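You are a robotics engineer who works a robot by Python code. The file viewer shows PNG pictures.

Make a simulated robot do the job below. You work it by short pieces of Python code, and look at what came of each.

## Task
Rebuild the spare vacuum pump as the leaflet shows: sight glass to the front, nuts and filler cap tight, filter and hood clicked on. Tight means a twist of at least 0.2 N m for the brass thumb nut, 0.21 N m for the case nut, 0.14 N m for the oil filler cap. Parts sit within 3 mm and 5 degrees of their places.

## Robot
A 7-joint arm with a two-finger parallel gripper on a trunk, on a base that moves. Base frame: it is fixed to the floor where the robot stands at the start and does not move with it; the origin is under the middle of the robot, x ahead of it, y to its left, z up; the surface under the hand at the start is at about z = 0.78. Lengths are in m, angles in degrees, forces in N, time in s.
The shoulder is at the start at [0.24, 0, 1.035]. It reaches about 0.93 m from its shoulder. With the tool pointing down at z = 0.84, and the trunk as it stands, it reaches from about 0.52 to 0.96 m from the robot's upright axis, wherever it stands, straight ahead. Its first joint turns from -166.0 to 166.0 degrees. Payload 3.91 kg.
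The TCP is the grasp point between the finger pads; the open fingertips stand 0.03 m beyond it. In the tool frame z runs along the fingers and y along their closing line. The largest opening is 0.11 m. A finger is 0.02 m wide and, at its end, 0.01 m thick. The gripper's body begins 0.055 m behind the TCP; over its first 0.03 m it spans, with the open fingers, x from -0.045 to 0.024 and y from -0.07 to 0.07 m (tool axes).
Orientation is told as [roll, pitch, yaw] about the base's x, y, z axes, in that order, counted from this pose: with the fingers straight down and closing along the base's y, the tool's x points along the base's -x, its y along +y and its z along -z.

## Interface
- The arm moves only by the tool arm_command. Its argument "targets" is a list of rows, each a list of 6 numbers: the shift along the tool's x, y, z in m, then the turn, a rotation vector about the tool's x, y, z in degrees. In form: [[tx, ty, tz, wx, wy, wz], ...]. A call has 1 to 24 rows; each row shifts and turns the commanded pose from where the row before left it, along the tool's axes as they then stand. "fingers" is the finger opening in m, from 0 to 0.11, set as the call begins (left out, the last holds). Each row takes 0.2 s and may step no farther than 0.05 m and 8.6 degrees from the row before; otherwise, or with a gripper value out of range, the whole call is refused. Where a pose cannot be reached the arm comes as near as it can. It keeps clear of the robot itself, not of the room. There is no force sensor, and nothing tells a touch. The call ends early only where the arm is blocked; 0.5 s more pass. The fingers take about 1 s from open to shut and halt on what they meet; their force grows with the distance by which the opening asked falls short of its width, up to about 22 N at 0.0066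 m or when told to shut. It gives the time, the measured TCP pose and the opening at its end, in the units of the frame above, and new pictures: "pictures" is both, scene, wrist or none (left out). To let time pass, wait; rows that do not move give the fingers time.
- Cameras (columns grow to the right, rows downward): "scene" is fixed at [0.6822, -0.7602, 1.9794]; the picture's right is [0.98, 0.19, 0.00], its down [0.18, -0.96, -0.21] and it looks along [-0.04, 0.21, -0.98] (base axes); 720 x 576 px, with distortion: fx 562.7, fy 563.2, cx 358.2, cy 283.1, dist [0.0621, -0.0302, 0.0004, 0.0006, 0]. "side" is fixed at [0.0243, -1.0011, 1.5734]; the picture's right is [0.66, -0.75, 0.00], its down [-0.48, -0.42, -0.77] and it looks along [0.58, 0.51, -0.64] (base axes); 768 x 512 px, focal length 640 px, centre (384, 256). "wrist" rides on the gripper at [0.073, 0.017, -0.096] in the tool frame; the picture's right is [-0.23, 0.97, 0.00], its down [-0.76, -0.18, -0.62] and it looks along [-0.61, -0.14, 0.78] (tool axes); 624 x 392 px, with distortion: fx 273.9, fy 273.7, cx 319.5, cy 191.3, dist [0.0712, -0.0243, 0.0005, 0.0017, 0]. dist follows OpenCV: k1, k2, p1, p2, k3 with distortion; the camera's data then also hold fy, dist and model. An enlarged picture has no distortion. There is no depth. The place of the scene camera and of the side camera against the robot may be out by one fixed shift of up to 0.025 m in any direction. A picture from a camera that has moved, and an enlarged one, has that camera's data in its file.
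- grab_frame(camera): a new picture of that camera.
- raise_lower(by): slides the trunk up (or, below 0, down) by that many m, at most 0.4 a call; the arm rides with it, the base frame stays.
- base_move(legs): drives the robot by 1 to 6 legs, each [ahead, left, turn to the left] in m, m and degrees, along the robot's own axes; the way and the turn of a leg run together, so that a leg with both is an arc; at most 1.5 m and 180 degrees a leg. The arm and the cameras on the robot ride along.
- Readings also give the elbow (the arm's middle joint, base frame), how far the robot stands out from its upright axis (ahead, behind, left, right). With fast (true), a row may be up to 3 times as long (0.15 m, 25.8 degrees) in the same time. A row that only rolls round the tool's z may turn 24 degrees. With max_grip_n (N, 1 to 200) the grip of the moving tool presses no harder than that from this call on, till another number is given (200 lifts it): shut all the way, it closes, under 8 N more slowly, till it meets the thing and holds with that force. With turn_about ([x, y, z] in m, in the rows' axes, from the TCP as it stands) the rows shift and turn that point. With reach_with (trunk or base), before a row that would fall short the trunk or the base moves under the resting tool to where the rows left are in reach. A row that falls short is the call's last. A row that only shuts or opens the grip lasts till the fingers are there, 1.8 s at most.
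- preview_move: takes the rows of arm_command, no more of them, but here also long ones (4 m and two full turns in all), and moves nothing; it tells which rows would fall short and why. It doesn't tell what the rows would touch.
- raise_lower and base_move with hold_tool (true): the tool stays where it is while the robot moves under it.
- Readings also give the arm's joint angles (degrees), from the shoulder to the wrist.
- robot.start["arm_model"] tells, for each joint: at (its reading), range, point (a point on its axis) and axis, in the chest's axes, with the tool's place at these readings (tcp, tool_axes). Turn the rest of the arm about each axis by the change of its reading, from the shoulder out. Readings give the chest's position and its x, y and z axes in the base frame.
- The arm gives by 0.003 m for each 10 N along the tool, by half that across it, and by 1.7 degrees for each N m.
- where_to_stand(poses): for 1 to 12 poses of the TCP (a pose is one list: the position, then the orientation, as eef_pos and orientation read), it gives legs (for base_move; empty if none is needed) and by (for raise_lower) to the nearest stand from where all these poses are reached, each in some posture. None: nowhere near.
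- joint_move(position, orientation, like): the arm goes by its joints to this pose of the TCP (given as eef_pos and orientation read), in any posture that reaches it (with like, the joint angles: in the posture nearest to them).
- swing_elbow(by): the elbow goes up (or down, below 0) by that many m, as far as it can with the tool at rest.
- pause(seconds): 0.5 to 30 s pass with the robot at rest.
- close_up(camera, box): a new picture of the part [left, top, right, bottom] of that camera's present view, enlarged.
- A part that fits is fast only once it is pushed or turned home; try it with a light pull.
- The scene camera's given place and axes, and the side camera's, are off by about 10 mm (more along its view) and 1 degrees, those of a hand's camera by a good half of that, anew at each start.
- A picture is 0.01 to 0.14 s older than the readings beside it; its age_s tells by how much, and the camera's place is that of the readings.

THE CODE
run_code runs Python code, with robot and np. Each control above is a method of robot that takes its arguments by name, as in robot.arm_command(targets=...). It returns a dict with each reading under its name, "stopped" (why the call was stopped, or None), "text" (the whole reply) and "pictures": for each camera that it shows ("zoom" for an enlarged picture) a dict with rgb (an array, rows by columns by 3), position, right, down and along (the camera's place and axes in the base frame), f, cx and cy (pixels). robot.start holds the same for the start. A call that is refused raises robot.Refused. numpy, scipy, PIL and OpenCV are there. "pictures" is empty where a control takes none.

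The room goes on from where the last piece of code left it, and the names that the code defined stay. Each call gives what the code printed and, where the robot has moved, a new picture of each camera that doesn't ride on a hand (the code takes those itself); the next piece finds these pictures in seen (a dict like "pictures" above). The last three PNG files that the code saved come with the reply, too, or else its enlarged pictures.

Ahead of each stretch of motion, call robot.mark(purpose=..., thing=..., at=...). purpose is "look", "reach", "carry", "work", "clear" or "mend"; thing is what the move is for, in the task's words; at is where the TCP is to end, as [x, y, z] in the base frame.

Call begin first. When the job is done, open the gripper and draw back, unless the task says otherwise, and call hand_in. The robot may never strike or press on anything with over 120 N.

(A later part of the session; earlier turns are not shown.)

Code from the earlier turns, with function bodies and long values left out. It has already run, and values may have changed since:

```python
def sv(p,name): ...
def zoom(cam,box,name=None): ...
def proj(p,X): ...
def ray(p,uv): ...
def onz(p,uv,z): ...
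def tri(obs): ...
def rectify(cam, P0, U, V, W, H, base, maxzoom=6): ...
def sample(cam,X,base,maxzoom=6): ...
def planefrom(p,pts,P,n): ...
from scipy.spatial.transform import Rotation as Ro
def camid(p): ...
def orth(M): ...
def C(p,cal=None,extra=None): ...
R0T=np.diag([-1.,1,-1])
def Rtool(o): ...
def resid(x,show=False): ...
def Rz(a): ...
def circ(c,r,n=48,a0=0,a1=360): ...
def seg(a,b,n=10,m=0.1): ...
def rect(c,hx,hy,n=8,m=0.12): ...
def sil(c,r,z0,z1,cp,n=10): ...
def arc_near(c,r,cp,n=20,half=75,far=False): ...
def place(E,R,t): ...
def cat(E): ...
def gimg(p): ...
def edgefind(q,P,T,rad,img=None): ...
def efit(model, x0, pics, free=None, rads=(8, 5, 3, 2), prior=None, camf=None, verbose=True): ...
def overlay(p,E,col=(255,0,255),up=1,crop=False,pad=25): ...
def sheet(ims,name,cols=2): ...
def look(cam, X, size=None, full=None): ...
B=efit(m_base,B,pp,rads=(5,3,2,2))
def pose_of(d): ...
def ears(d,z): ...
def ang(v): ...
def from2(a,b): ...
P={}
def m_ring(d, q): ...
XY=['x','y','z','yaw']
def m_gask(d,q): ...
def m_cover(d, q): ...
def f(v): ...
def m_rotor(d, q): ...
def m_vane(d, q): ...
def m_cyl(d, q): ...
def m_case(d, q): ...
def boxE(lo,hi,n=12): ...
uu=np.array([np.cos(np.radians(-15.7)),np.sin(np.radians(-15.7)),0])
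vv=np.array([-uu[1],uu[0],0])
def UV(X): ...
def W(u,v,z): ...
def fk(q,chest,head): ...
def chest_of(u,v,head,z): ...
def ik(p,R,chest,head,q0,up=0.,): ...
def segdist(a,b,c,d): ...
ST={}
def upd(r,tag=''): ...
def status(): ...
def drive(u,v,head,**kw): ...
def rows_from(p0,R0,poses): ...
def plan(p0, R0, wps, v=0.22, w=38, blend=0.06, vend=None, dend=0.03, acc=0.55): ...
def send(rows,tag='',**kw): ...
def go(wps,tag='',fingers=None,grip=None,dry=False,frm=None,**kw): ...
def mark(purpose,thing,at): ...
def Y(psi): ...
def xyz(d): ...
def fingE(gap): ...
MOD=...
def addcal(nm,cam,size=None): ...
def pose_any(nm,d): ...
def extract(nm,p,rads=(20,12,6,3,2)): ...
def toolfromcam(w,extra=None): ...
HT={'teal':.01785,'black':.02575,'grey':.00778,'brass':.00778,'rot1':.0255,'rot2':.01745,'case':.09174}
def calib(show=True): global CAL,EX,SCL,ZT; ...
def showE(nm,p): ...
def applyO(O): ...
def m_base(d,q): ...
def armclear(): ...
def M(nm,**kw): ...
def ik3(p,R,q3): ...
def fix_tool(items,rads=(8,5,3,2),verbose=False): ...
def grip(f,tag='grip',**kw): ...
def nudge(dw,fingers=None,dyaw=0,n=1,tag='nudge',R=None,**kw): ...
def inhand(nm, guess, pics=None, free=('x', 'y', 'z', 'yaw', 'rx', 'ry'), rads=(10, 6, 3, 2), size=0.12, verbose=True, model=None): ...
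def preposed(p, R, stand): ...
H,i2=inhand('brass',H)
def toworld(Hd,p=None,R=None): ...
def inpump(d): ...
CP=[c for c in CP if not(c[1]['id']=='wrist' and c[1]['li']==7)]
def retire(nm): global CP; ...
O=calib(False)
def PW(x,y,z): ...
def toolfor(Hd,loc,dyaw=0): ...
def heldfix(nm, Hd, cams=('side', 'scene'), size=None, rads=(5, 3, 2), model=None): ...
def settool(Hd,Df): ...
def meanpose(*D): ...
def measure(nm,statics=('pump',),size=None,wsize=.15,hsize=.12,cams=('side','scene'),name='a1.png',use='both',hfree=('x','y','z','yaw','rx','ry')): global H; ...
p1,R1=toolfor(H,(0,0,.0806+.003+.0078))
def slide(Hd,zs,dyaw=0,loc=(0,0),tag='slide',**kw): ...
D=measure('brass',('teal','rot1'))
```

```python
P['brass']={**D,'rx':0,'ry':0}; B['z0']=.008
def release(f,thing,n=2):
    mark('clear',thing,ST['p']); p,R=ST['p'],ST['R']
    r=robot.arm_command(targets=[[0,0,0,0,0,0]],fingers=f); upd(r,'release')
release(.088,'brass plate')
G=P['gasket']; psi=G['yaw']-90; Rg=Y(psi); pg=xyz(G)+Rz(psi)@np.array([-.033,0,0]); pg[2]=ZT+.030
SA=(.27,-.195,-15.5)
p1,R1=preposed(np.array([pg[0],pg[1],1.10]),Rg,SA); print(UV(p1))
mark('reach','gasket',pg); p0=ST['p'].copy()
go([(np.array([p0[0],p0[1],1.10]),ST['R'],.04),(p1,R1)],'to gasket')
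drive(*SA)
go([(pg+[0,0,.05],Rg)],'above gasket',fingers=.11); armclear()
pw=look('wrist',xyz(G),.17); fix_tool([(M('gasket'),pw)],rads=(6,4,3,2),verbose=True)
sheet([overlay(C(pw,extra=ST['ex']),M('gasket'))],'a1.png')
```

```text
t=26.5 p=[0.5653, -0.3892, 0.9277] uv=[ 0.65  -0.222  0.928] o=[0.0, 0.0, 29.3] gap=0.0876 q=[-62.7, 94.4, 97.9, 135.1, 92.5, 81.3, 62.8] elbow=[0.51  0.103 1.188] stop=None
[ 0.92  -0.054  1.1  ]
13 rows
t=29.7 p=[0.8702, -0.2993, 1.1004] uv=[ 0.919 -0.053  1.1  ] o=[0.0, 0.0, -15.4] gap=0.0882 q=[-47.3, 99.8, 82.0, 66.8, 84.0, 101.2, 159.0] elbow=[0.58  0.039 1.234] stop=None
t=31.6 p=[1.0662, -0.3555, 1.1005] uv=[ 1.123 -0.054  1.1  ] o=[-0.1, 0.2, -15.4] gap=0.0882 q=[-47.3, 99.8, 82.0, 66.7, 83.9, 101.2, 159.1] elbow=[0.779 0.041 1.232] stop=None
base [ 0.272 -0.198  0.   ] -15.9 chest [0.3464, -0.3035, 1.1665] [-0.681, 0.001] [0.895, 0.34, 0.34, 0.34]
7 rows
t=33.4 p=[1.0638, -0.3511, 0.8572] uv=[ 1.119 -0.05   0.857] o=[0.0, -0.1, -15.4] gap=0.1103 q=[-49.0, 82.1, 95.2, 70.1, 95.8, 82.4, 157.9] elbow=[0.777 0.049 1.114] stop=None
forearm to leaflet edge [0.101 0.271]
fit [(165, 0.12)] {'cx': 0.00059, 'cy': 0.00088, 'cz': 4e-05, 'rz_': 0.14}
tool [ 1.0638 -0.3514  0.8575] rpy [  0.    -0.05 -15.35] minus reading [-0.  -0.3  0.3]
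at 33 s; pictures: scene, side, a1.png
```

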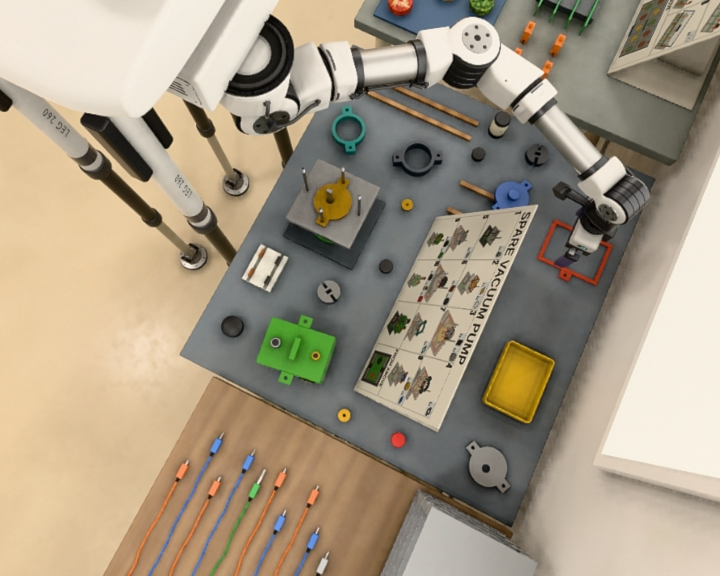

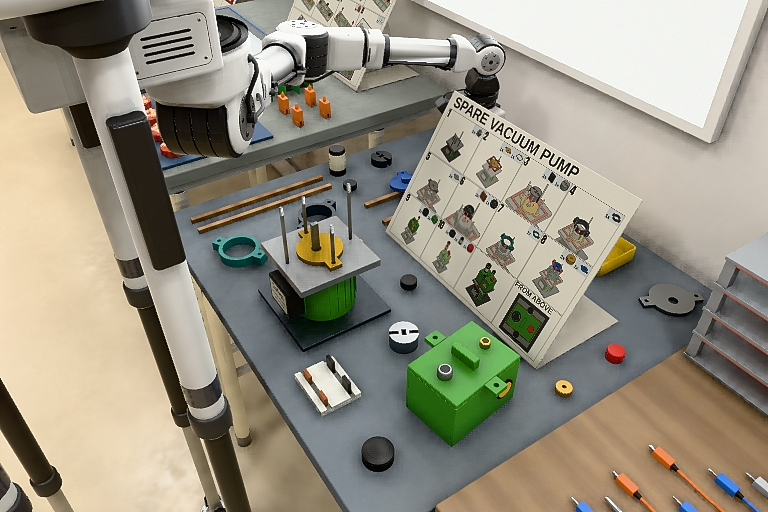

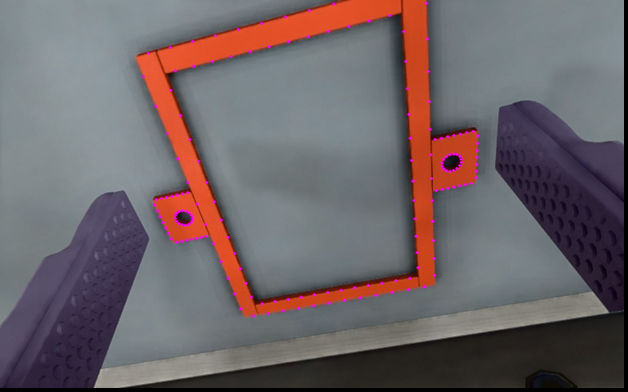

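```python
go([(pg+[0,0,.0002],Rg)],'at gasket',vend=.03,dend=.008); armclear()
pw=look('wrist',xyz(G),.17); fix_tool([(M('gasket'),pw)],rads=(6,4,3,2),verbose=True); print((ST['p']-pg)*1000)
e=pg-ST['p']
if abs(e[2])<.0008 and np.abs(e[:2]).max()<.003:
    grip(0.0,max_grip_n=14); H,ims=inhand('gasket',dict(x=.033,y=0,z=-.0268,yaw=90),size=.17,rads=(6,4,3,2)); sheet(ims,'a1.png')
else: sheet([overlay(C(pw,extra=ST['ex']),M('gasket'))],'a1.png')
```

```text
4 rows
t=34.5 p=[1.0602, -0.3533, 0.8112] uv=[ 1.116 -0.053  0.811] o=[0.0, -0.1, -15.4] gap=0.1103 q=[-48.0, 78.6, 97.7, 67.8, 97.9, 78.6, 158.5] elbow=[0.776 0.038 1.092] stop=None
forearm to leaflet edge [0.09  0.288]
fit [(139, 0.11)] {'cx': -0.00103, 'cy': 0.00017, 'cz': -0.00108, 'rz_': -0.02}
tool [ 1.0613 -0.3535  0.8099] rpy [  0.    -0.06 -15.38] minus reading [ 1.1 -0.2 -1.3]
[-0.5997 -0.7206  1.1459]
at 35 s; pictures: scene, side, a1.png
```

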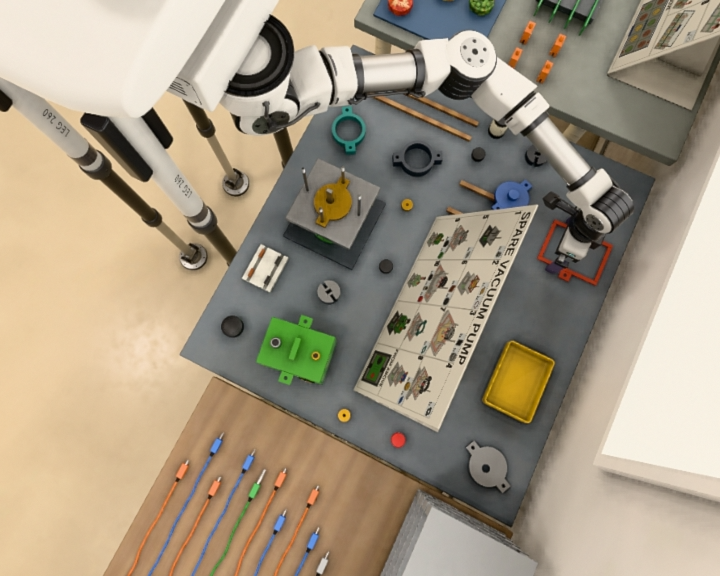

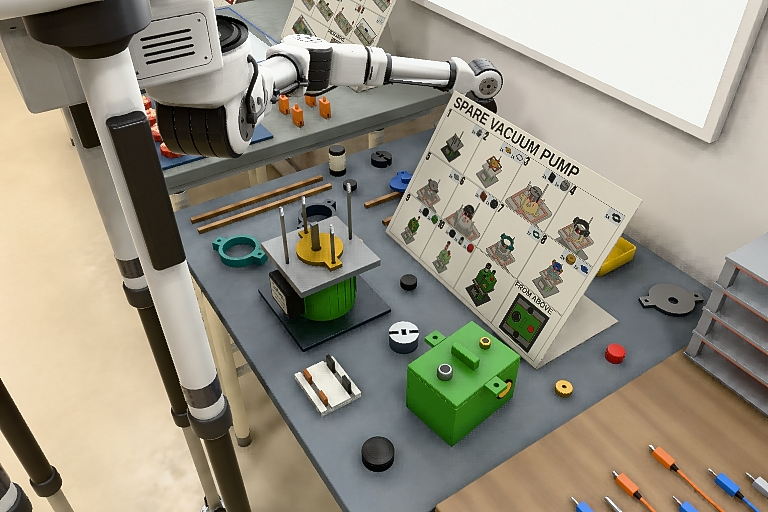

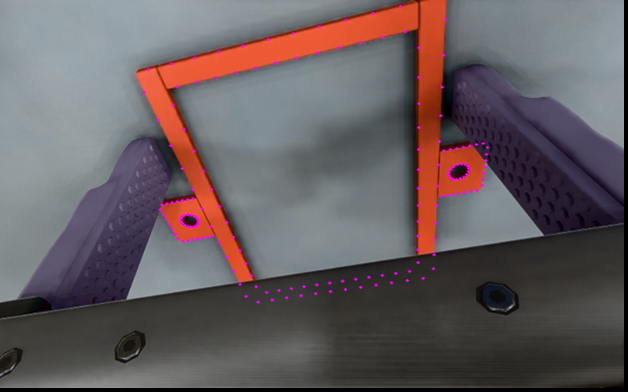

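```python
nudge([.0004,.0006,-.001],fingers=0.0,max_grip_n=14,n=3)
H,ims=inhand('gasket',dict(x=.033,y=0,z=-.0268,yaw=90),size=.17,rads=(6,4,3,2)); sheet(ims,'a1.png')
```

```text
t=35.9 p=[1.0615, -0.3527, 0.8108] uv=[ 1.117 -0.052  0.811] o=[0.0, -0.1, -15.4] gap=0.0994 q=[-48.2, 78.6, 97.7, 67.8, 97.9, 78.6, 158.6] elbow=[0.776 0.038 1.092] stop=None
fit [(128, 0.12)] {'x': 0.03387, 'y': -1e-05, 'z': -0.02743, 'yaw': 90.12, 'rx': -0.0, 'ry': -0.0}
at 36 s; pictures: scene, side, a1.png
```

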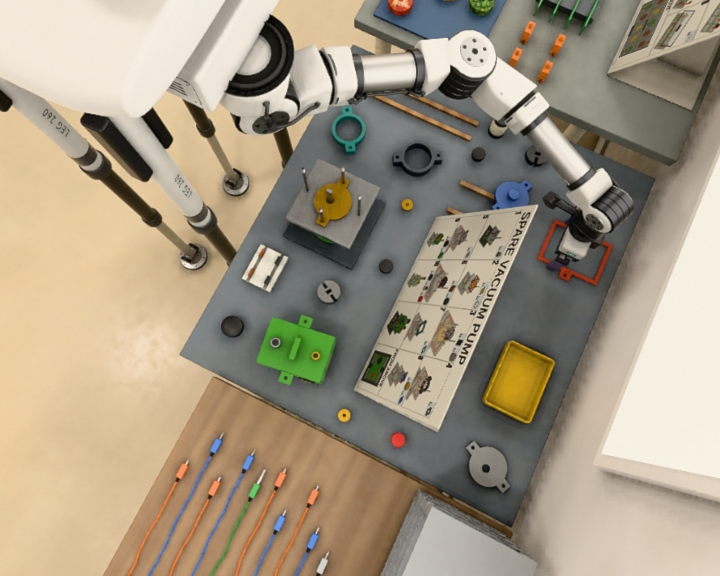

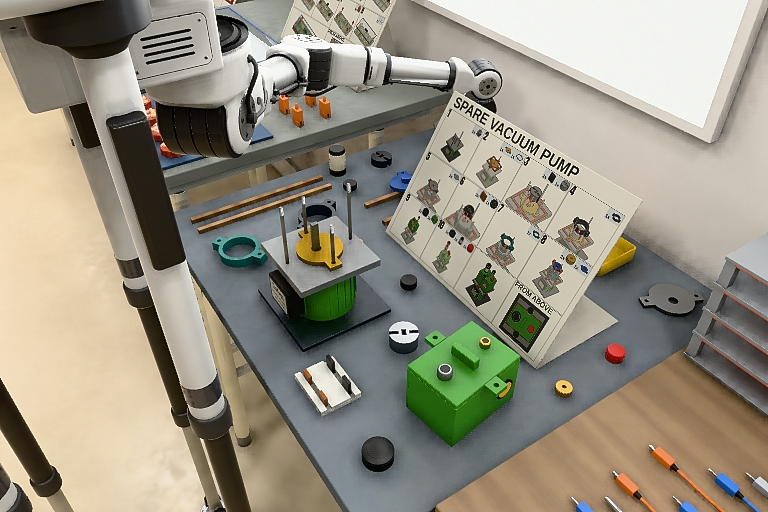

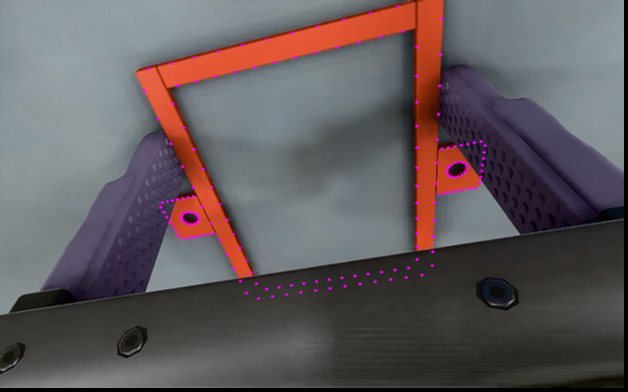

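```python
retire('gasket')
SB=(.07,-.2,-15.7)
hov,Rp=toolfor(H,(0,0,.108+.025),dyaw=180); print(Ro.from_matrix(Rp@R0T).as_euler('xyz',degrees=True))
mark('carry','gasket',toolfor(H,(0,0,.0032),180)[0])
go([(ST['p']+[0,0,.04],ST['R'])],'lift')
H2,ims=inhand('gasket',H,size=.17,rads=(6,4,3,2))
if abs(H2['z']-H['z'])<.001 and abs(H2['ry'])<2:
    H=H2; p1,R1=preposed(hov,Rp,SB); print(UV(p1)); p0=ST['p'].copy()
    go([(np.array([p0[0],p0[1],1.115]),ST['R']),(W(.92,-.16,1.115),None),(p1,R1)],'carry gasket')
    drive(*SB)
    def inpump(d):
        r=Rz(-B['yaw'])@(xyz(d)-xyz(B)); return f"mm {np.round(r*1000,2)} dyaw {((d['yaw']-B['yaw']+90)%180-90):.2f} tilt {d.get('rx',0):.2f} {d.get('ry',0):.2f}"
    D=measure('gasket',('pump',),size=.17,hsize=.17)
else: sheet(ims,'a1.png')
```

```text
[ 0.0023  0.0038 74.3065]
3 rows
t=37.0 p=[1.0601, -0.3524, 0.8503] uv=[ 1.116 -0.052  0.85 ] o=[0.0, -0.1, -15.4] gap=0.0994 q=[-49.2, 80.6, 94.8, 70.5, 97.4, 82.2, 157.6] elbow=[0.772 0.049 1.106] stop=None
fit [(125, 0.15)] {'x': 0.03384, 'y': 8e-05, 'z': -0.02743, 'yaw': 90.11, 'rx': -0.03, 'ry': 0.14}
[ 0.851 -0.254  1.057]
20 rows
t=41.5 p=[0.7511, -0.4753, 1.0564] uv=[ 0.852 -0.254  1.056] o=[0.2, 0.1, 74.5] gap=0.0994 q=[-60.1, 108.5, 80.1, 132.3, 69.7, 84.6, 17.0] elbow=[0.712 0.08  1.283] stop=None
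t=43.4 p=[0.556, -0.4208, 1.0573] uv=[ 0.649 -0.255  1.057] o=[0.2, 0.0, 74.4] gap=0.0994 q=[-60.1, 108.5, 80.1, 132.2, 69.6, 84.7, 17.2] elbow=[0.511 0.08  1.284] stop=None
base [ 0.069 -0.2    0.   ] -15.4 chest [0.1517, -0.2497, 1.1638] [-0.678, 0.004] [0.641, 0.34, 0.346, 0.34]
fit [(132, 0.17)] {'x': 0.03388, 'y': 0.0, 'z': -0.02739, 'yaw': 90.09, 'rx': -0.06, 'ry': 0.21}
tool [ 0.5571 -0.421   1.0576] rpy [ 0.13  0.06 74.11] minus reading [ 1.1 -0.2  0.3]
wrist: mm [  1.79   2.1  133.27] dyaw -0.21 tilt -0.24 0.13
fixed: mm [  2.03   1.71 133.78] dyaw 0.09 tilt -0.24 0.13
at 43 s; pictures: scene, side, a1.png
```

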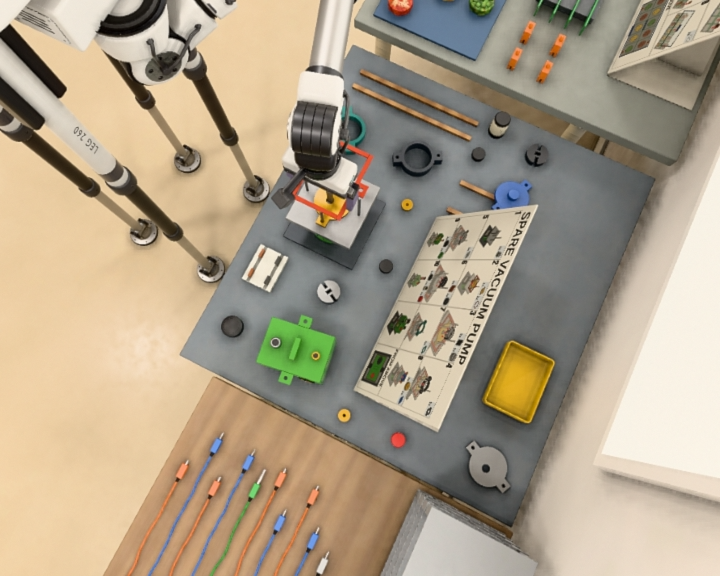

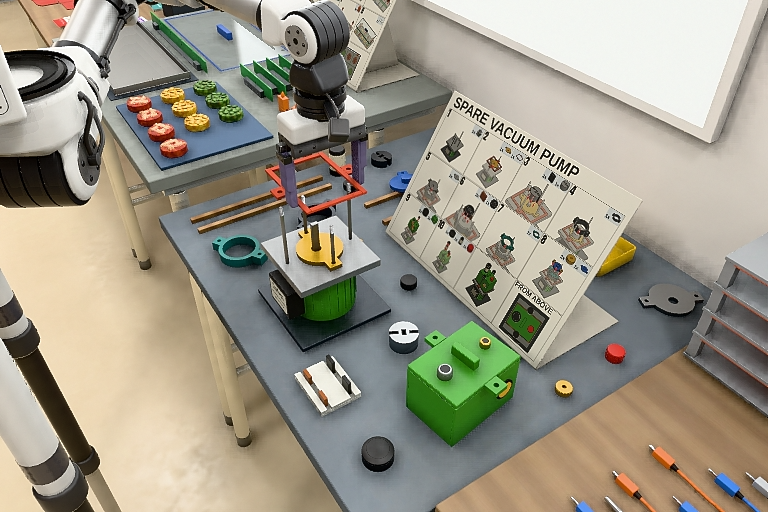

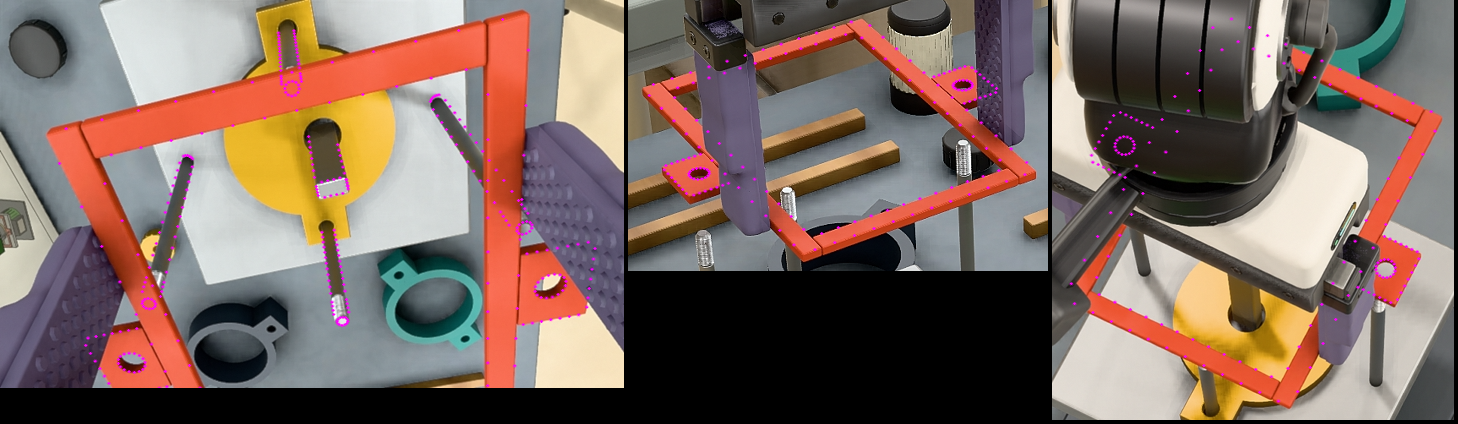

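```python
slide(H,[.127,.121,.117,.115,.114],dyaw=180)
D=measure('gasket',('pump','black'),size=.17,hsize=.17,wsize=.2)
```

```text
t=44.6 p=[0.5527, -0.4234, 1.0382] uv=[ 0.647 -0.258  1.038] o=[0.2, 0.0, 74.4] gap=0.0994 q=[-59.3, 107.5, 83.0, 133.3, 72.4, 83.0, 16.0] elbow=[0.516 0.077 1.274] stop=None
fit [(132, 0.16)] {'x': 0.03389, 'y': 2e-05, 'z': -0.02741, 'yaw': 90.12, 'rx': -0.0, 'ry': 0.19}
tool [ 0.5545 -0.4235  1.0366] rpy [ 0.13  0.06 74.42] minus reading [ 1.8 -0.1 -1.6]
wrist: mm [ -0.23  -0.96 112.33] dyaw 0.11 tilt -0.21 0.19
fixed: mm [ -0.06  -0.71 113.45] dyaw 0.14 tilt -0.21 0.19
at 45 s; pictures: scene, side, a1.png
```

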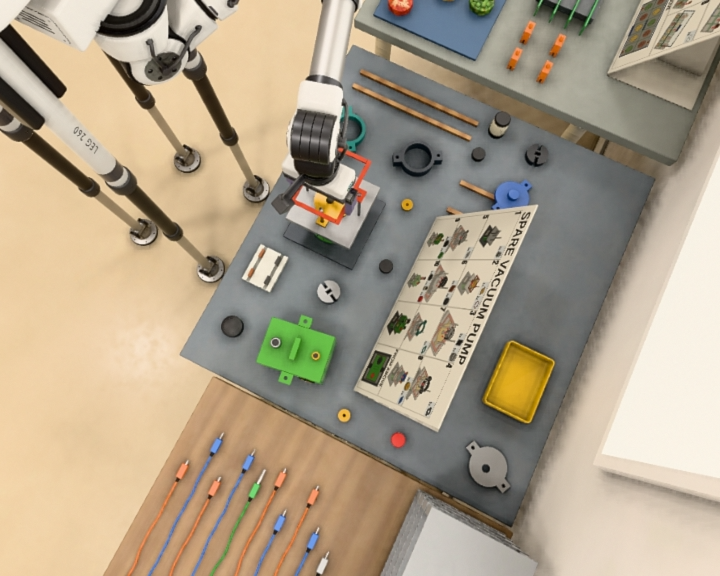

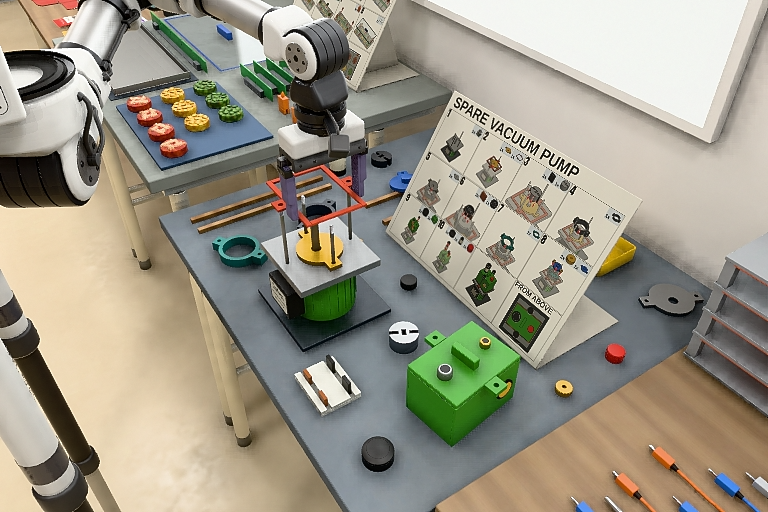

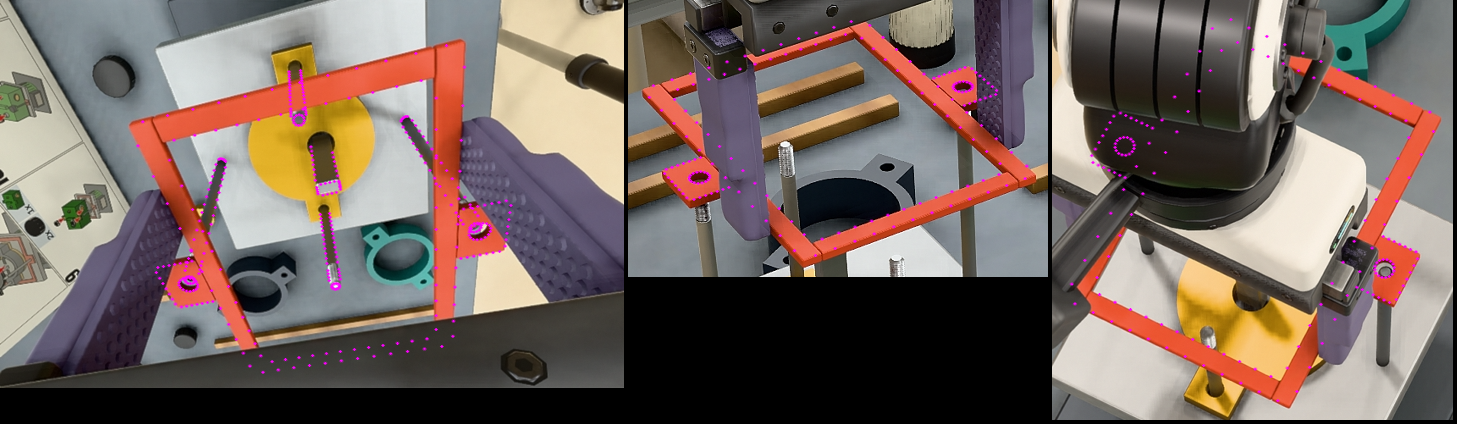

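```python
def sink(D,zs,loc=(0,0),gain=1.,tag='sink',dyaw=0,**kw):
    # straight down without changing the hand's tilt; the side error of D is taken out in the first row
    e=(PW(loc[0],loc[1],0)-xyz(D))*gain; e[2]=0; z0=D['z']-B['z']; R1=Rz(dyaw)@ST['R']
    return send(rows_from(np.zeros(3),ST['R'],[(e+[0,0,z-z0],R1) for z in zs]),tag,**kw)
sink(D,[.1125,.111,.109,.106,.102,.098],gain=.8)
D=measure('gasket',('pump','black'),size=.17,hsize=.17,wsize=.2)
```

```text
t=46.2 p=[0.5534, -0.4222, 1.023] uv=[ 0.647 -0.257  1.023] o=[0.2, 0.0, 74.4] gap=0.0994 q=[-59.3, 106.7, 85.2, 134.0, 74.6, 81.8, 15.6] elbow=[0.518 0.079 1.269] stop=None
fit [(130, 0.21)] {'x': 0.03389, 'y': 4e-05, 'z': -0.0274, 'yaw': 90.09, 'rx': -0.09, 'ry': 0.18}
tool [ 0.5544 -0.4218  1.022 ] rpy [ 0.12  0.03 74.37] minus reading [ 1.   0.4 -1. ]
wrist: mm [-0.76  0.63 97.7 ] dyaw 0.03 tilt -0.19 0.09
fixed: mm [-0.64  0.91 98.56] dyaw 0.03 tilt -0.19 0.09
at 46 s; pictures: scene, side, a1.png
```

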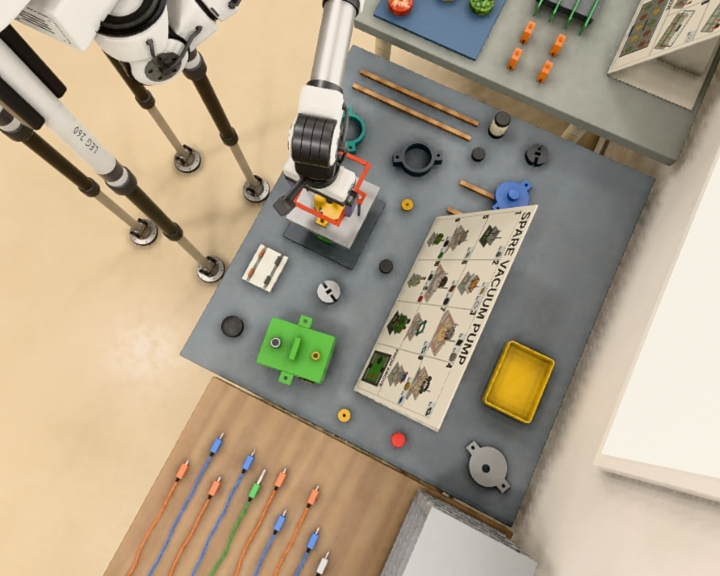

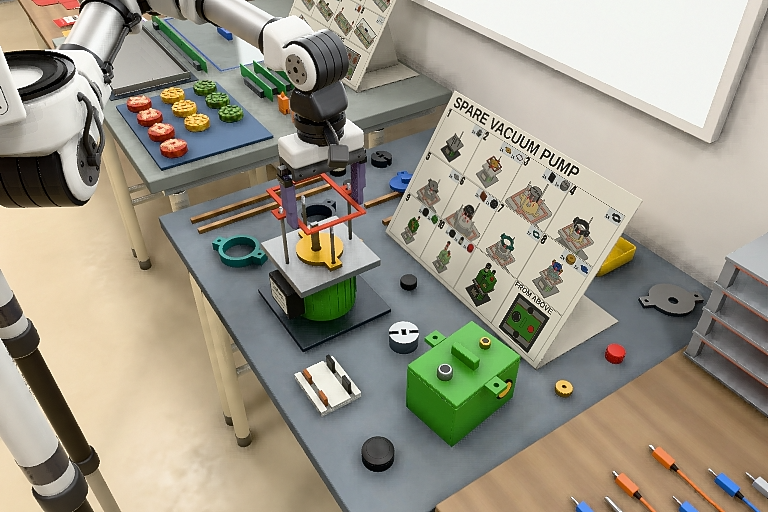

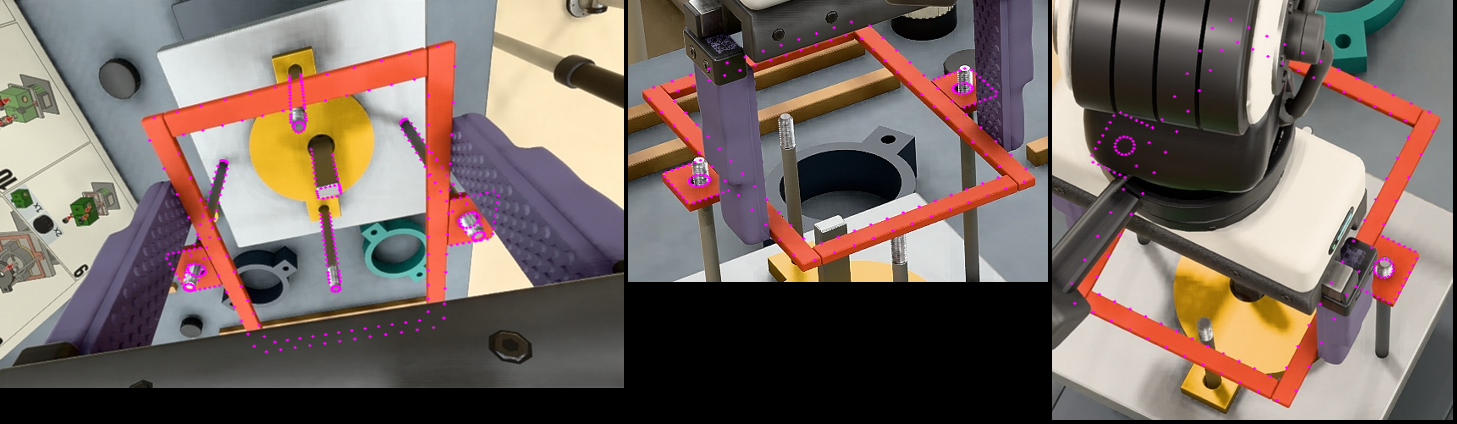

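```python
sink(D,[.092,.082,.070,.057,.044,.031,.020,.012,.007,.004,.003],gain=.7)
D=measure('gasket',('pump',),size=.17,hsize=.17,wsize=.2)
```

```text
t=48.7 p=[0.5545, -0.4208, 0.9275] uv=[ 0.648 -0.255  0.928] o=[0.2, 0.0, 74.4] gap=0.0994 q=[-56.0, 100.9, 100.3, 134.7, 89.3, 75.1, 12.3] elbow=[0.538 0.077 1.224] stop=None
fit [(121, 0.21)] {'x': 0.03386, 'y': 0.0, 'z': -0.02727, 'yaw': 90.1, 'rx': -0.03, 'ry': -0.01}
tool [ 0.5555 -0.4223  0.9325] rpy [ 0.11  0.07 74.4 ] minus reading [ 1.  -1.5  5. ]
wrist: mm [0.46 0.47 8.28] dyaw 0.08 tilt -0.04 0.09
fixed: mm [ 1.2  -0.98  9.29] dyaw 0.09 tilt -0.04 0.09
at 49 s; pictures: scene, side, a1.png
```

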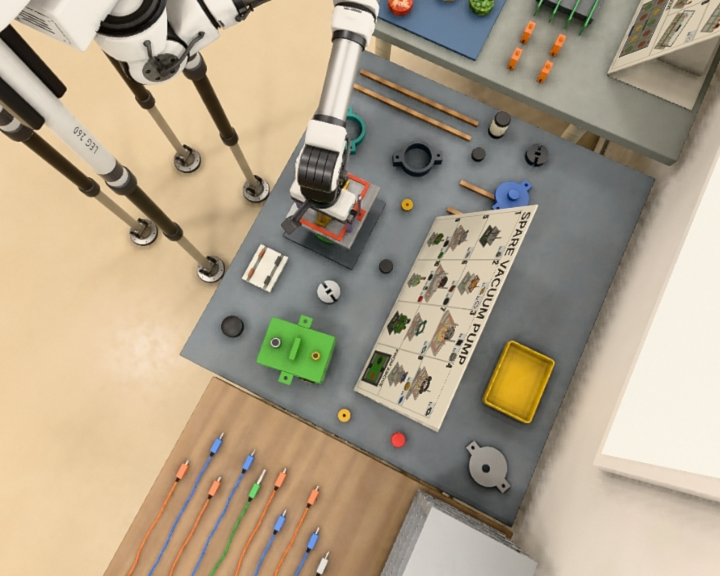

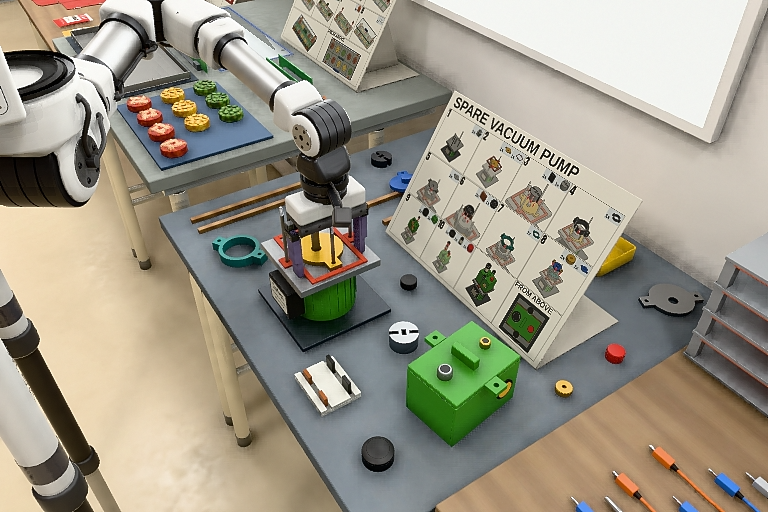

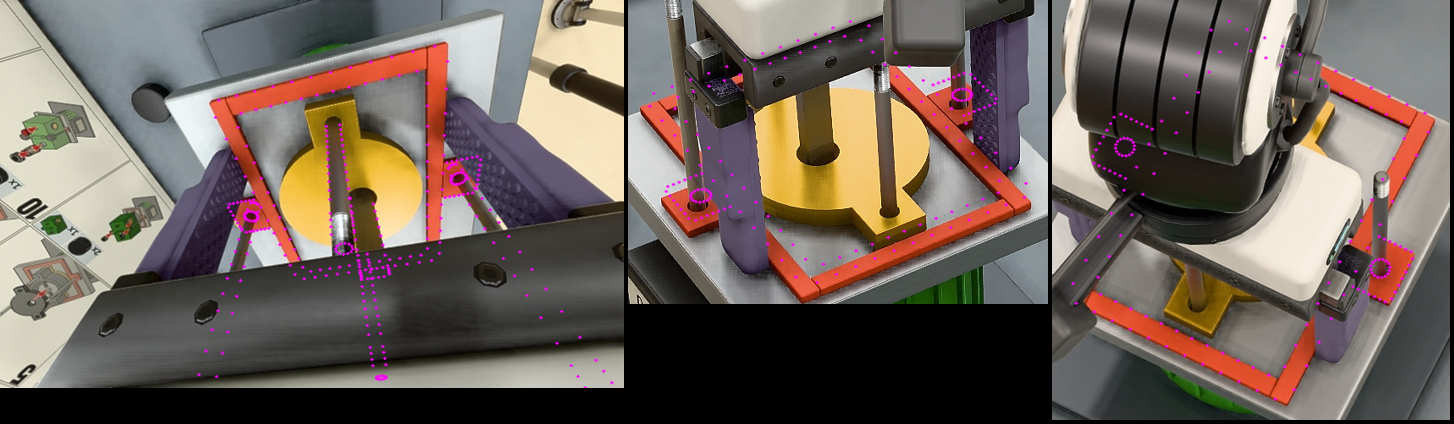

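```python
ST['p']=np.array(ST['eef_pos']); ST['R']=Rtool(ST['orientation']); Df,ims=heldfix('gasket',H,size=.17); print(inpump(Df))
P['gasket']={**Df,'rx':0,'ry':0}; B['zg']=.0034
# refit the small parts with the present calibration
for nm in ('vk1','vk2','vb1','vb2'): MOD[nm]=m_vane
for nm in ('bn1','bn2','kn1','kn2','red','filt','hood'): MOD[nm]=m_cyl
OLD={'rot1':[.58272,-.55521,.80675],'teal':[.55243,-.1782,.79803],'black':[.71688,-.2181,.80589],'rot2':[.97894,-.15855,.79713],'case':[.54744,-.6924,.87299],'grey':[.96574,-.84197,.78939],'pump':[.56296,-.3912,.89814]}
A_=np.array([[*v[:2],1] for v in OLD.values()]); Wt=np.linalg.lstsq(A_,np.array([xyz(P[k])-v for k,v in OLD.items()]),rcond=None)[0]
for nm in ('vk1','vk2','vb1','vb2','bn1','bn2','kn1','kn2','red','filt','hood','blue'):
    dd=np.array([P[nm]['x'],P[nm]['y'],1])@Wt; P[nm]['x']+=dd[0]; P[nm]['y']+=dd[1]; P[nm]['z']+=dd[2]
def boxpts(lo,hi,st=.006):
    g=[np.linspace(a,b,max(2,int((b-a)/st)+1)) for a,b in zip(lo,hi)]; X=np.stack(np.meshgrid(*g),-1).reshape(-1,3)
    return X[(np.isclose(X,lo)|np.isclose(X,hi)).any(1)]
BODY=np.vstack([boxpts([-.024,-.055,-.10],[.024,.055,-.055],.005),boxpts([-.046,-.031,-.125],[-.024,.031,-.078]),boxpts([.062,0,-.13],[.107,.042,-.086]),boxpts([.03,0,-.135],[.07,.025,-.112]),boxpts([-.04,-.04,-.25],[.04,.04,-.10],.012)])
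def grippts(gap):
    F=[]
    for s in (1,-1):
        for lo,hi in (([-.01,gap/2,.008],[.01,gap/2+.01,.03]),([-.01,gap/2,-.045],[.01,gap/2+.015,.008]),([-.013,gap/2-.001,-.068],[.013,gap/2+.016,-.043])):
            X=boxpts(lo,hi,.004); X[:,1]*=s; F.append(X)
    return np.vstack([BODY]+F)
def sdbox(X,R,t,h):
    d=np.abs((X-t)@R)-h; return np.linalg.norm(np.maximum(d,0),axis=1)+np.minimum(d.max(1),0)
def sdcyl(X,c,r,z0,z1):
    d=np.stack([np.linalg.norm(X[:,:2]-c[:2],axis=1)-r,np.maximum(z0-X[:,2],X[:,2]-z1)],1); return np.linalg.norm(np.maximum(d,0),axis=1)+np.minimum(d.max(1),0)
RU=Rz(-15.7)
def obstacles():
    O={}; Rp=Rz(B['yaw'])
    O['pumpplate']=lambda X:sdbox(X,Rp,PW(0,0,-.06),[.074,.071,.06]); O['pumpfoot']=lambda X:sdbox(X,Rp,PW(0,0,-.114),[.088,.085,.005])
    for k,(c,h) in dict(studF=((-.058,0),.1085),studB=((.058,0),.1085),studL=((0,.046),.0806),studR=((0,-.046),.0806)).items(): O[k]=lambda X,c=c,h=h:sdcyl(X,PW(*c,0),.003,B['z'],B['z']+h)
    O['shaft']=lambda X:sdbox(X,Rp,PW(-.006,0,.029),[.006,.0035,.029])
    a,b=W(.848,-.326,.78),W(1.003,-.326,1.043); e=(b-a)/np.linalg.norm(b-a); O['leaflet']=lambda X:sdbox(X,np.stack([e,vv,np.cross(e,vv)],1),(a+b)/2,[np.linalg.norm(b-a)/2,.212,.003])
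    O['rack']=lambda X:sdbox(X,RU,W(1.17,-.85,.89),[.122,.204,.105]); O['wall']=lambda X:1.246-X@uu
    O['bin']=lambda X:sdbox(X,RU,W(1.135,-.36,.80),[.06,.08,.022])
    for nm,d in P.items():
        if nm.endswith('_0') or nm in ('pump','gasket'): continue
        R,t=pose_of(d)
        if nm=='case':
            O[nm]=lambda X,R=R,t=t:np.min([sdbox(X,R,t-[0,0,.046],[.047,.066,.046]),sdbox(X,R,t-[0,0,.004],[.068,.012,.004]),sdcyl(X,t+R@[0,.04,0],.011,t[2],t[2]+.014),sdcyl(X,t+R@[0,-.042,0],.008,t[2],t[2]+.011)],0)
            O['handle']=lambda X,R=R,t=t:sdbox(X,R,t+[0,0,.009],[.022,.006,.009])
        elif nm[0]=='v': O[nm]=lambda X,R=R,t=t,d=d:sdbox(X,R,t-[0,0,d['h']/2],[.003,.0095,d['h']/2])
        elif 'Ro' in d: O[nm]=lambda X,R=R,t=t,d=d:np.minimum(sdcyl(X,t,.038,t[2]-d['h'],t[2]),sdbox(X,R,t-[0,0,d['h']/2],[.011,.055,d['h']/2]))
        else: O[nm]=lambda X,t=t,d=d:sdcyl(X,t,d['R'],t[2]-d['h'],t[2])
    return O
def check(wps,gap,skip=(),held=None,frm=None,lim=.012,**kw):
    p0,R0=frm or (ST['p'],ST['R']); kw.update(v=.05,w=15); poses=plan(p0,R0,wps,**kw); G=grippts(gap); O=obstacles(); out={}
    X=np.vstack([G@R.T+p for p,R in poses])
    for k,f in O.items():
        if k in skip: continue
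        d=f(X); 
        if d.min()<lim: out[k]=(round(d.min()*1000,1),round(d.argmin()//len(G)/len(poses),2))
    if held is not None:
        X=np.vstack([held@R.T+p for p,R in poses])
        for k,f in O.items():
            if k in skip: continue
            d=f(X)
            if d.min()<lim: out['held-'+k]=(round(d.min()*1000,1),round(d.argmin()//len(held)/len(poses),2))
    print('near:',{k:(float(a),float(b)) for k,(a,b) in out.items()}); return min([a for a,b in out.values()]+[99])
r1=P['rot1']; Rg=Y(r1['yaw']+45); pg=xyz(r1)+[0,0,.03-.014]
p0=ST['p'].copy(); wp=[(np.array([p0[0],p0[1],1.065]),ST['R'],.025),(np.array([pg[0],pg[1],1.04]),Rg),(pg+[0,0,.04],None)]
check(wp,.11); check([(pg,Rg)],.066,frm=(pg+[0,0,.2],Rg)); sheet(ims,'a1.png')
```

```text
mm [0.35 0.64 3.82] dyaw 0.23 tilt 0.06 0.16
near: {'pumpplate': (9.8, 0.0), 'studF': (5.5, 0.0), 'studB': (6.0, 0.0)}
near: {'rot1': (9.0, 0.9)}
at 49 s; pictures: a1.png
```

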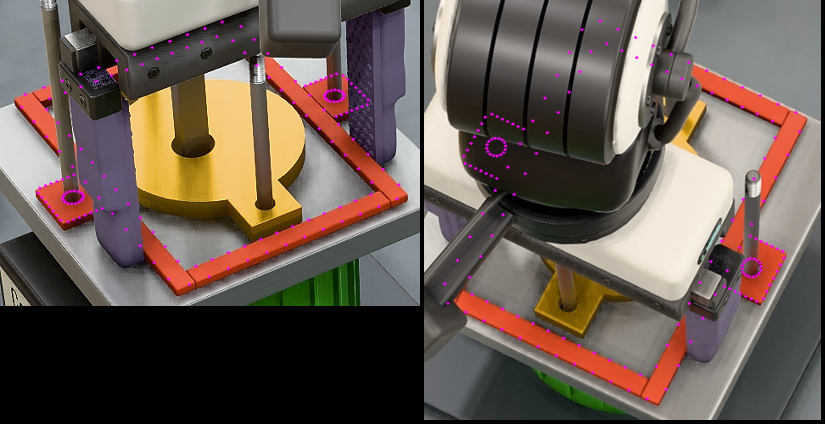

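```python
release(.11,'gasket')
mark('reach','grey rotor',pg)
wp=[(np.array([p0[0],p0[1],1.065]),ST['R'],.025),(np.array([pg[0],pg[1],1.04]),Rg),(pg+[0,0,.09],None)]
go(wp,'to rot1')
pw=look('wrist',xyz(r1),.1); fix_tool([(M('rot1'),pw)],verbose=True)
go([(pg,Rg)],'at rot1',fingers=.064,vend=.04,dend=.01)
pw=look('wrist',xyz(r1),.08); fix_tool([(M('rot1'),pw)],verbose=True); print((ST['p']-pg)*1000)
sheet([overlay(C(pw,extra=ST['ex']),M('rot1'))],'a1.png')
```

```text
t=49.5 p=[0.5545, -0.4207, 0.9274] uv=[ 0.648 -0.255  0.927] o=[0.1, 0.0, 74.4] gap=0.1099 q=[-56.0, 100.9, 100.3, 134.8, 89.3, 75.1, 12.3] elbow=[0.538 0.077 1.224] stop=None
10 rows
t=52.6 p=[0.5846, -0.5567, 0.9121] uv=[ 0.713 -0.378  0.912] o=[-0.2, -0.1, 90.7] gap=0.1099 q=[-32.0, 98.8, 102.9, 116.0, 87.7, 74.8, -9.1] elbow=[ 0.632 -0.039  1.213] stop=None
fit [(111, 0.13)] {'cx': 0.00048, 'cy': -0.00121, 'cz': 0.00041, 'rz_': -0.05}
tool [ 0.5843 -0.5569  0.9125] rpy [-0.23 -0.09 90.61] minus reading [-0.3 -0.2  0.4]
6 rows
t=54.3 p=[0.5841, -0.5525, 0.8183] uv=[ 0.712 -0.374  0.818] o=[0.0, 0.0, 90.3] gap=0.0701 q=[-29.9, 91.6, 112.7, 112.5, 97.4, 68.5, -9.6] elbow=[ 0.643 -0.05   1.161] stop=None
fit [(109, 0.15)] {'cx': -0.00039, 'cy': -0.0023, 'cz': 0.00154, 'rz_': -0.1}
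tool [ 0.5854 -0.5531  0.8195] rpy [-0.05  0.01 90.15] minus reading [ 1.3 -0.6  1.2]
[ 1.1705  0.9413 -0.9091]
at 54 s; pictures: scene, side, a1.png
```

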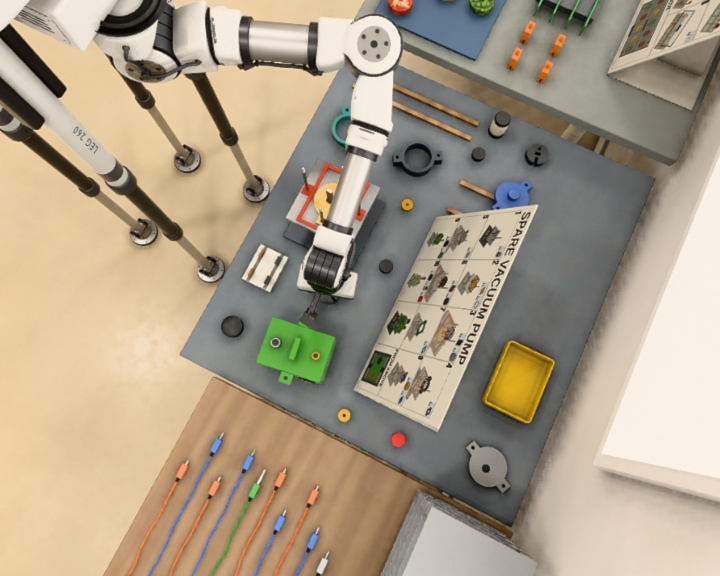

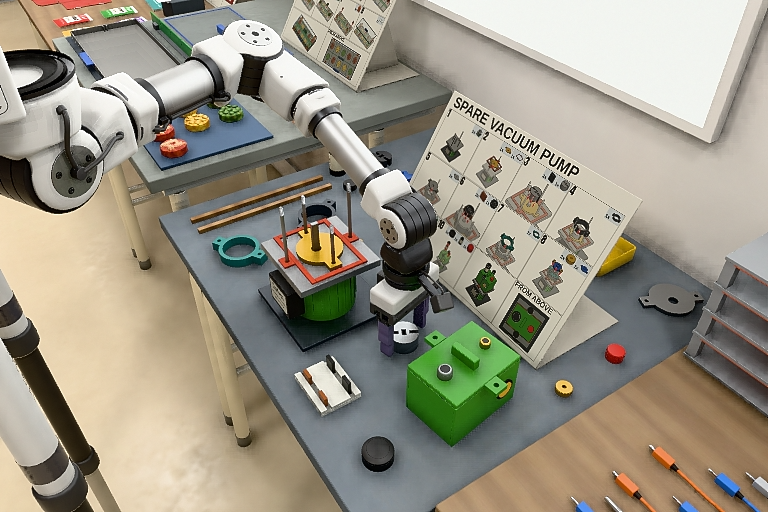

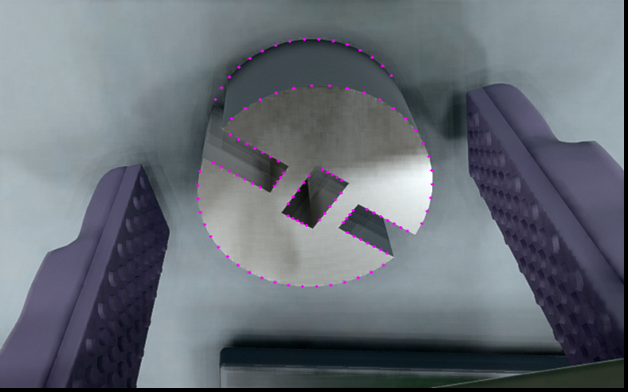

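```python
nudge((pg-ST['p'])*[.7,.7,0],fingers=0.0,max_grip_n=200,n=3)
H,ims=inhand('rot1',dict(x=0,y=0,z=-.0155,yaw=-45),size=.08)
retire('rot1'); ROT=P.pop('rot1')
def heldpts(Hd,r,h):
    X=np.vstack([circ([0,0,z],r,40)[0] for z in (0,-h)]); R,t=pose_of(Hd); return (X@R.T+t)@R0T
hov,Rp=toolfor(H,(-.006,0,.0578+.0256+.012)); p0=ST['p'].copy(); zc=B['z']+.0806+.0256+.015-H['z']
wp=[(np.array([p0[0],p0[1],zc]),None,.05),(np.array([hov[0],hov[1],zc]),Rp,.02),(hov,None)]
P['rot1']=ROT
if check(wp,.046,skip=('rot1',),held=heldpts(H,.024,.0256))>5:
    mark('carry','grey rotor',toolfor(H,(-.006,0,.0336))[0]); go(wp,'carry rot1',vend=.05,dend=.01)
    MOD['brass']=m_ring
    D=measure('rot1',('pump','gasket'),hsize=.08,wsize=.14)
```

```text
t=55.4 p=[0.5837, -0.5526, 0.8181] uv=[ 0.711 -0.374  0.818] o=[0.1, -0.1, 90.3] gap=0.0474 q=[-29.9, 91.6, 112.7, 112.5, 97.4, 68.6, -9.7] elbow=[ 0.641 -0.047  1.16 ] stop=None
fit [(103, 0.15)] {'x': -0.00092, 'y': -2e-05, 'z': -0.01491, 'yaw': -44.42, 'rx': -0.24, 'ry': 0.13}
near: {}
13 rows
t=58.4 p=[0.5581, -0.3875, 1.0073] uv=[ 0.642 -0.222  1.007] o=[0.3, -0.2, 28.9] gap=0.0474 q=[-64.5, 101.1, 84.9, 135.9, 78.7, 86.0, 64.0] elbow=[0.494 0.104 1.232] stop=None
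fit [(110, 0.09)] {'x': -0.00089, 'y': -1e-05, 'z': -0.01488, 'yaw': -44.47, 'rx': -0.26, 'ry': 0.03}
tool [ 0.5587 -0.3888  1.0083] rpy [ 0.35 -0.18 28.88] minus reading [ 0.6 -1.3  1. ]
wrist: mm [-6.05 -0.81 96.53] dyaw -0.01 tilt 0.15 -0.09
fixed: mm [-6.16 -0.79 96.59] dyaw -0.05 tilt 0.15 -0.09
at 58 s; pictures: scene, side, a1.png
```

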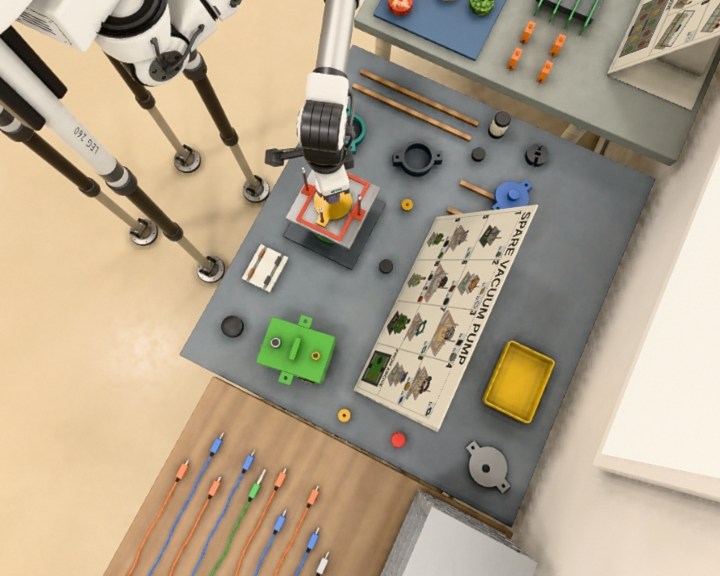

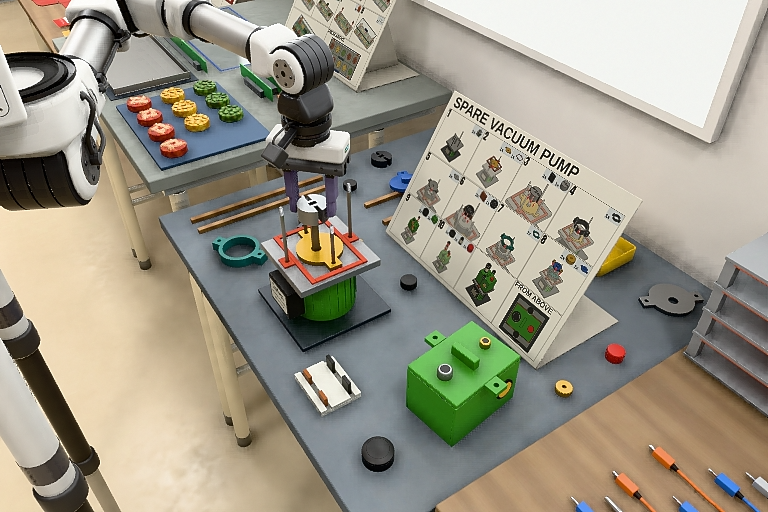

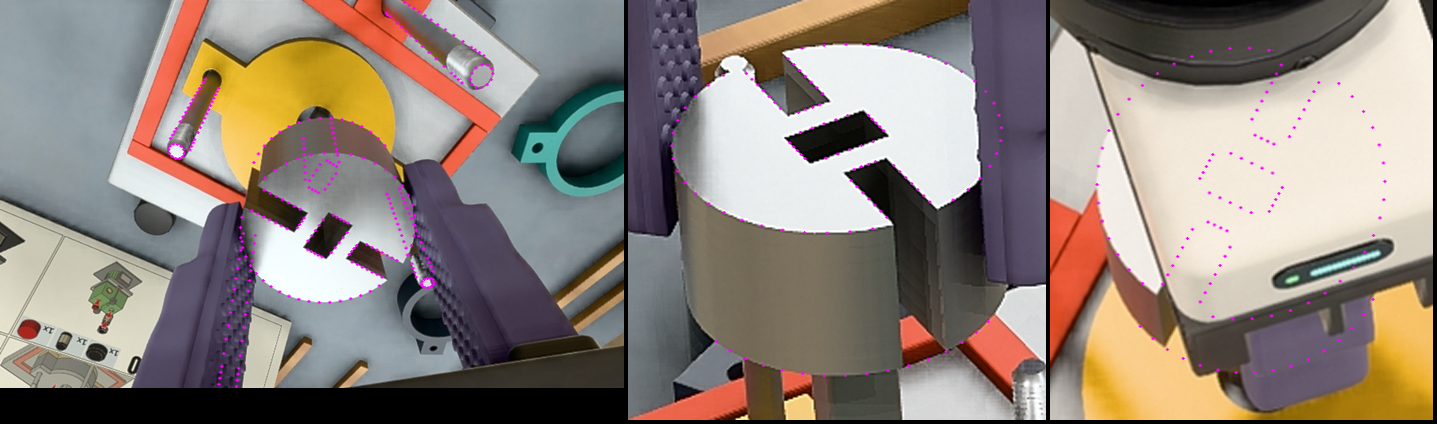

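```python
sink(D,[.092,.088,.0858,.0847],loc=(-.006,0),gain=.8)
D=measure('rot1',('pump','gasket'),hsize=.08,wsize=.14)
```

```text
t=59.6 p=[0.5597, -0.3887, 0.9954] uv=[ 0.644 -0.223  0.995] o=[0.5, -0.3, 29.1] gap=0.0474 q=[-64.4, 100.3, 86.8, 136.1, 80.6, 85.2, 63.9] elbow=[0.496 0.105 1.228] stop=None
fit [(107, 0.11)] {'x': -0.00088, 'y': -1e-05, 'z': -0.01489, 'yaw': -44.47, 'rx': -0.26, 'ry': 0.04}
tool [ 0.5597 -0.3883  0.9962] rpy [ 0.43 -0.17 29.1 ] minus reading [-0.   0.4  0.8]
wrist: mm [-5.27  0.   84.47] dyaw 0.21 tilt 0.22 -0.03
fixed: mm [-5.34 -0.06 84.75] dyaw 0.02 tilt 0.22 -0.03
at 60 s; pictures: scene, side, a1.png
```

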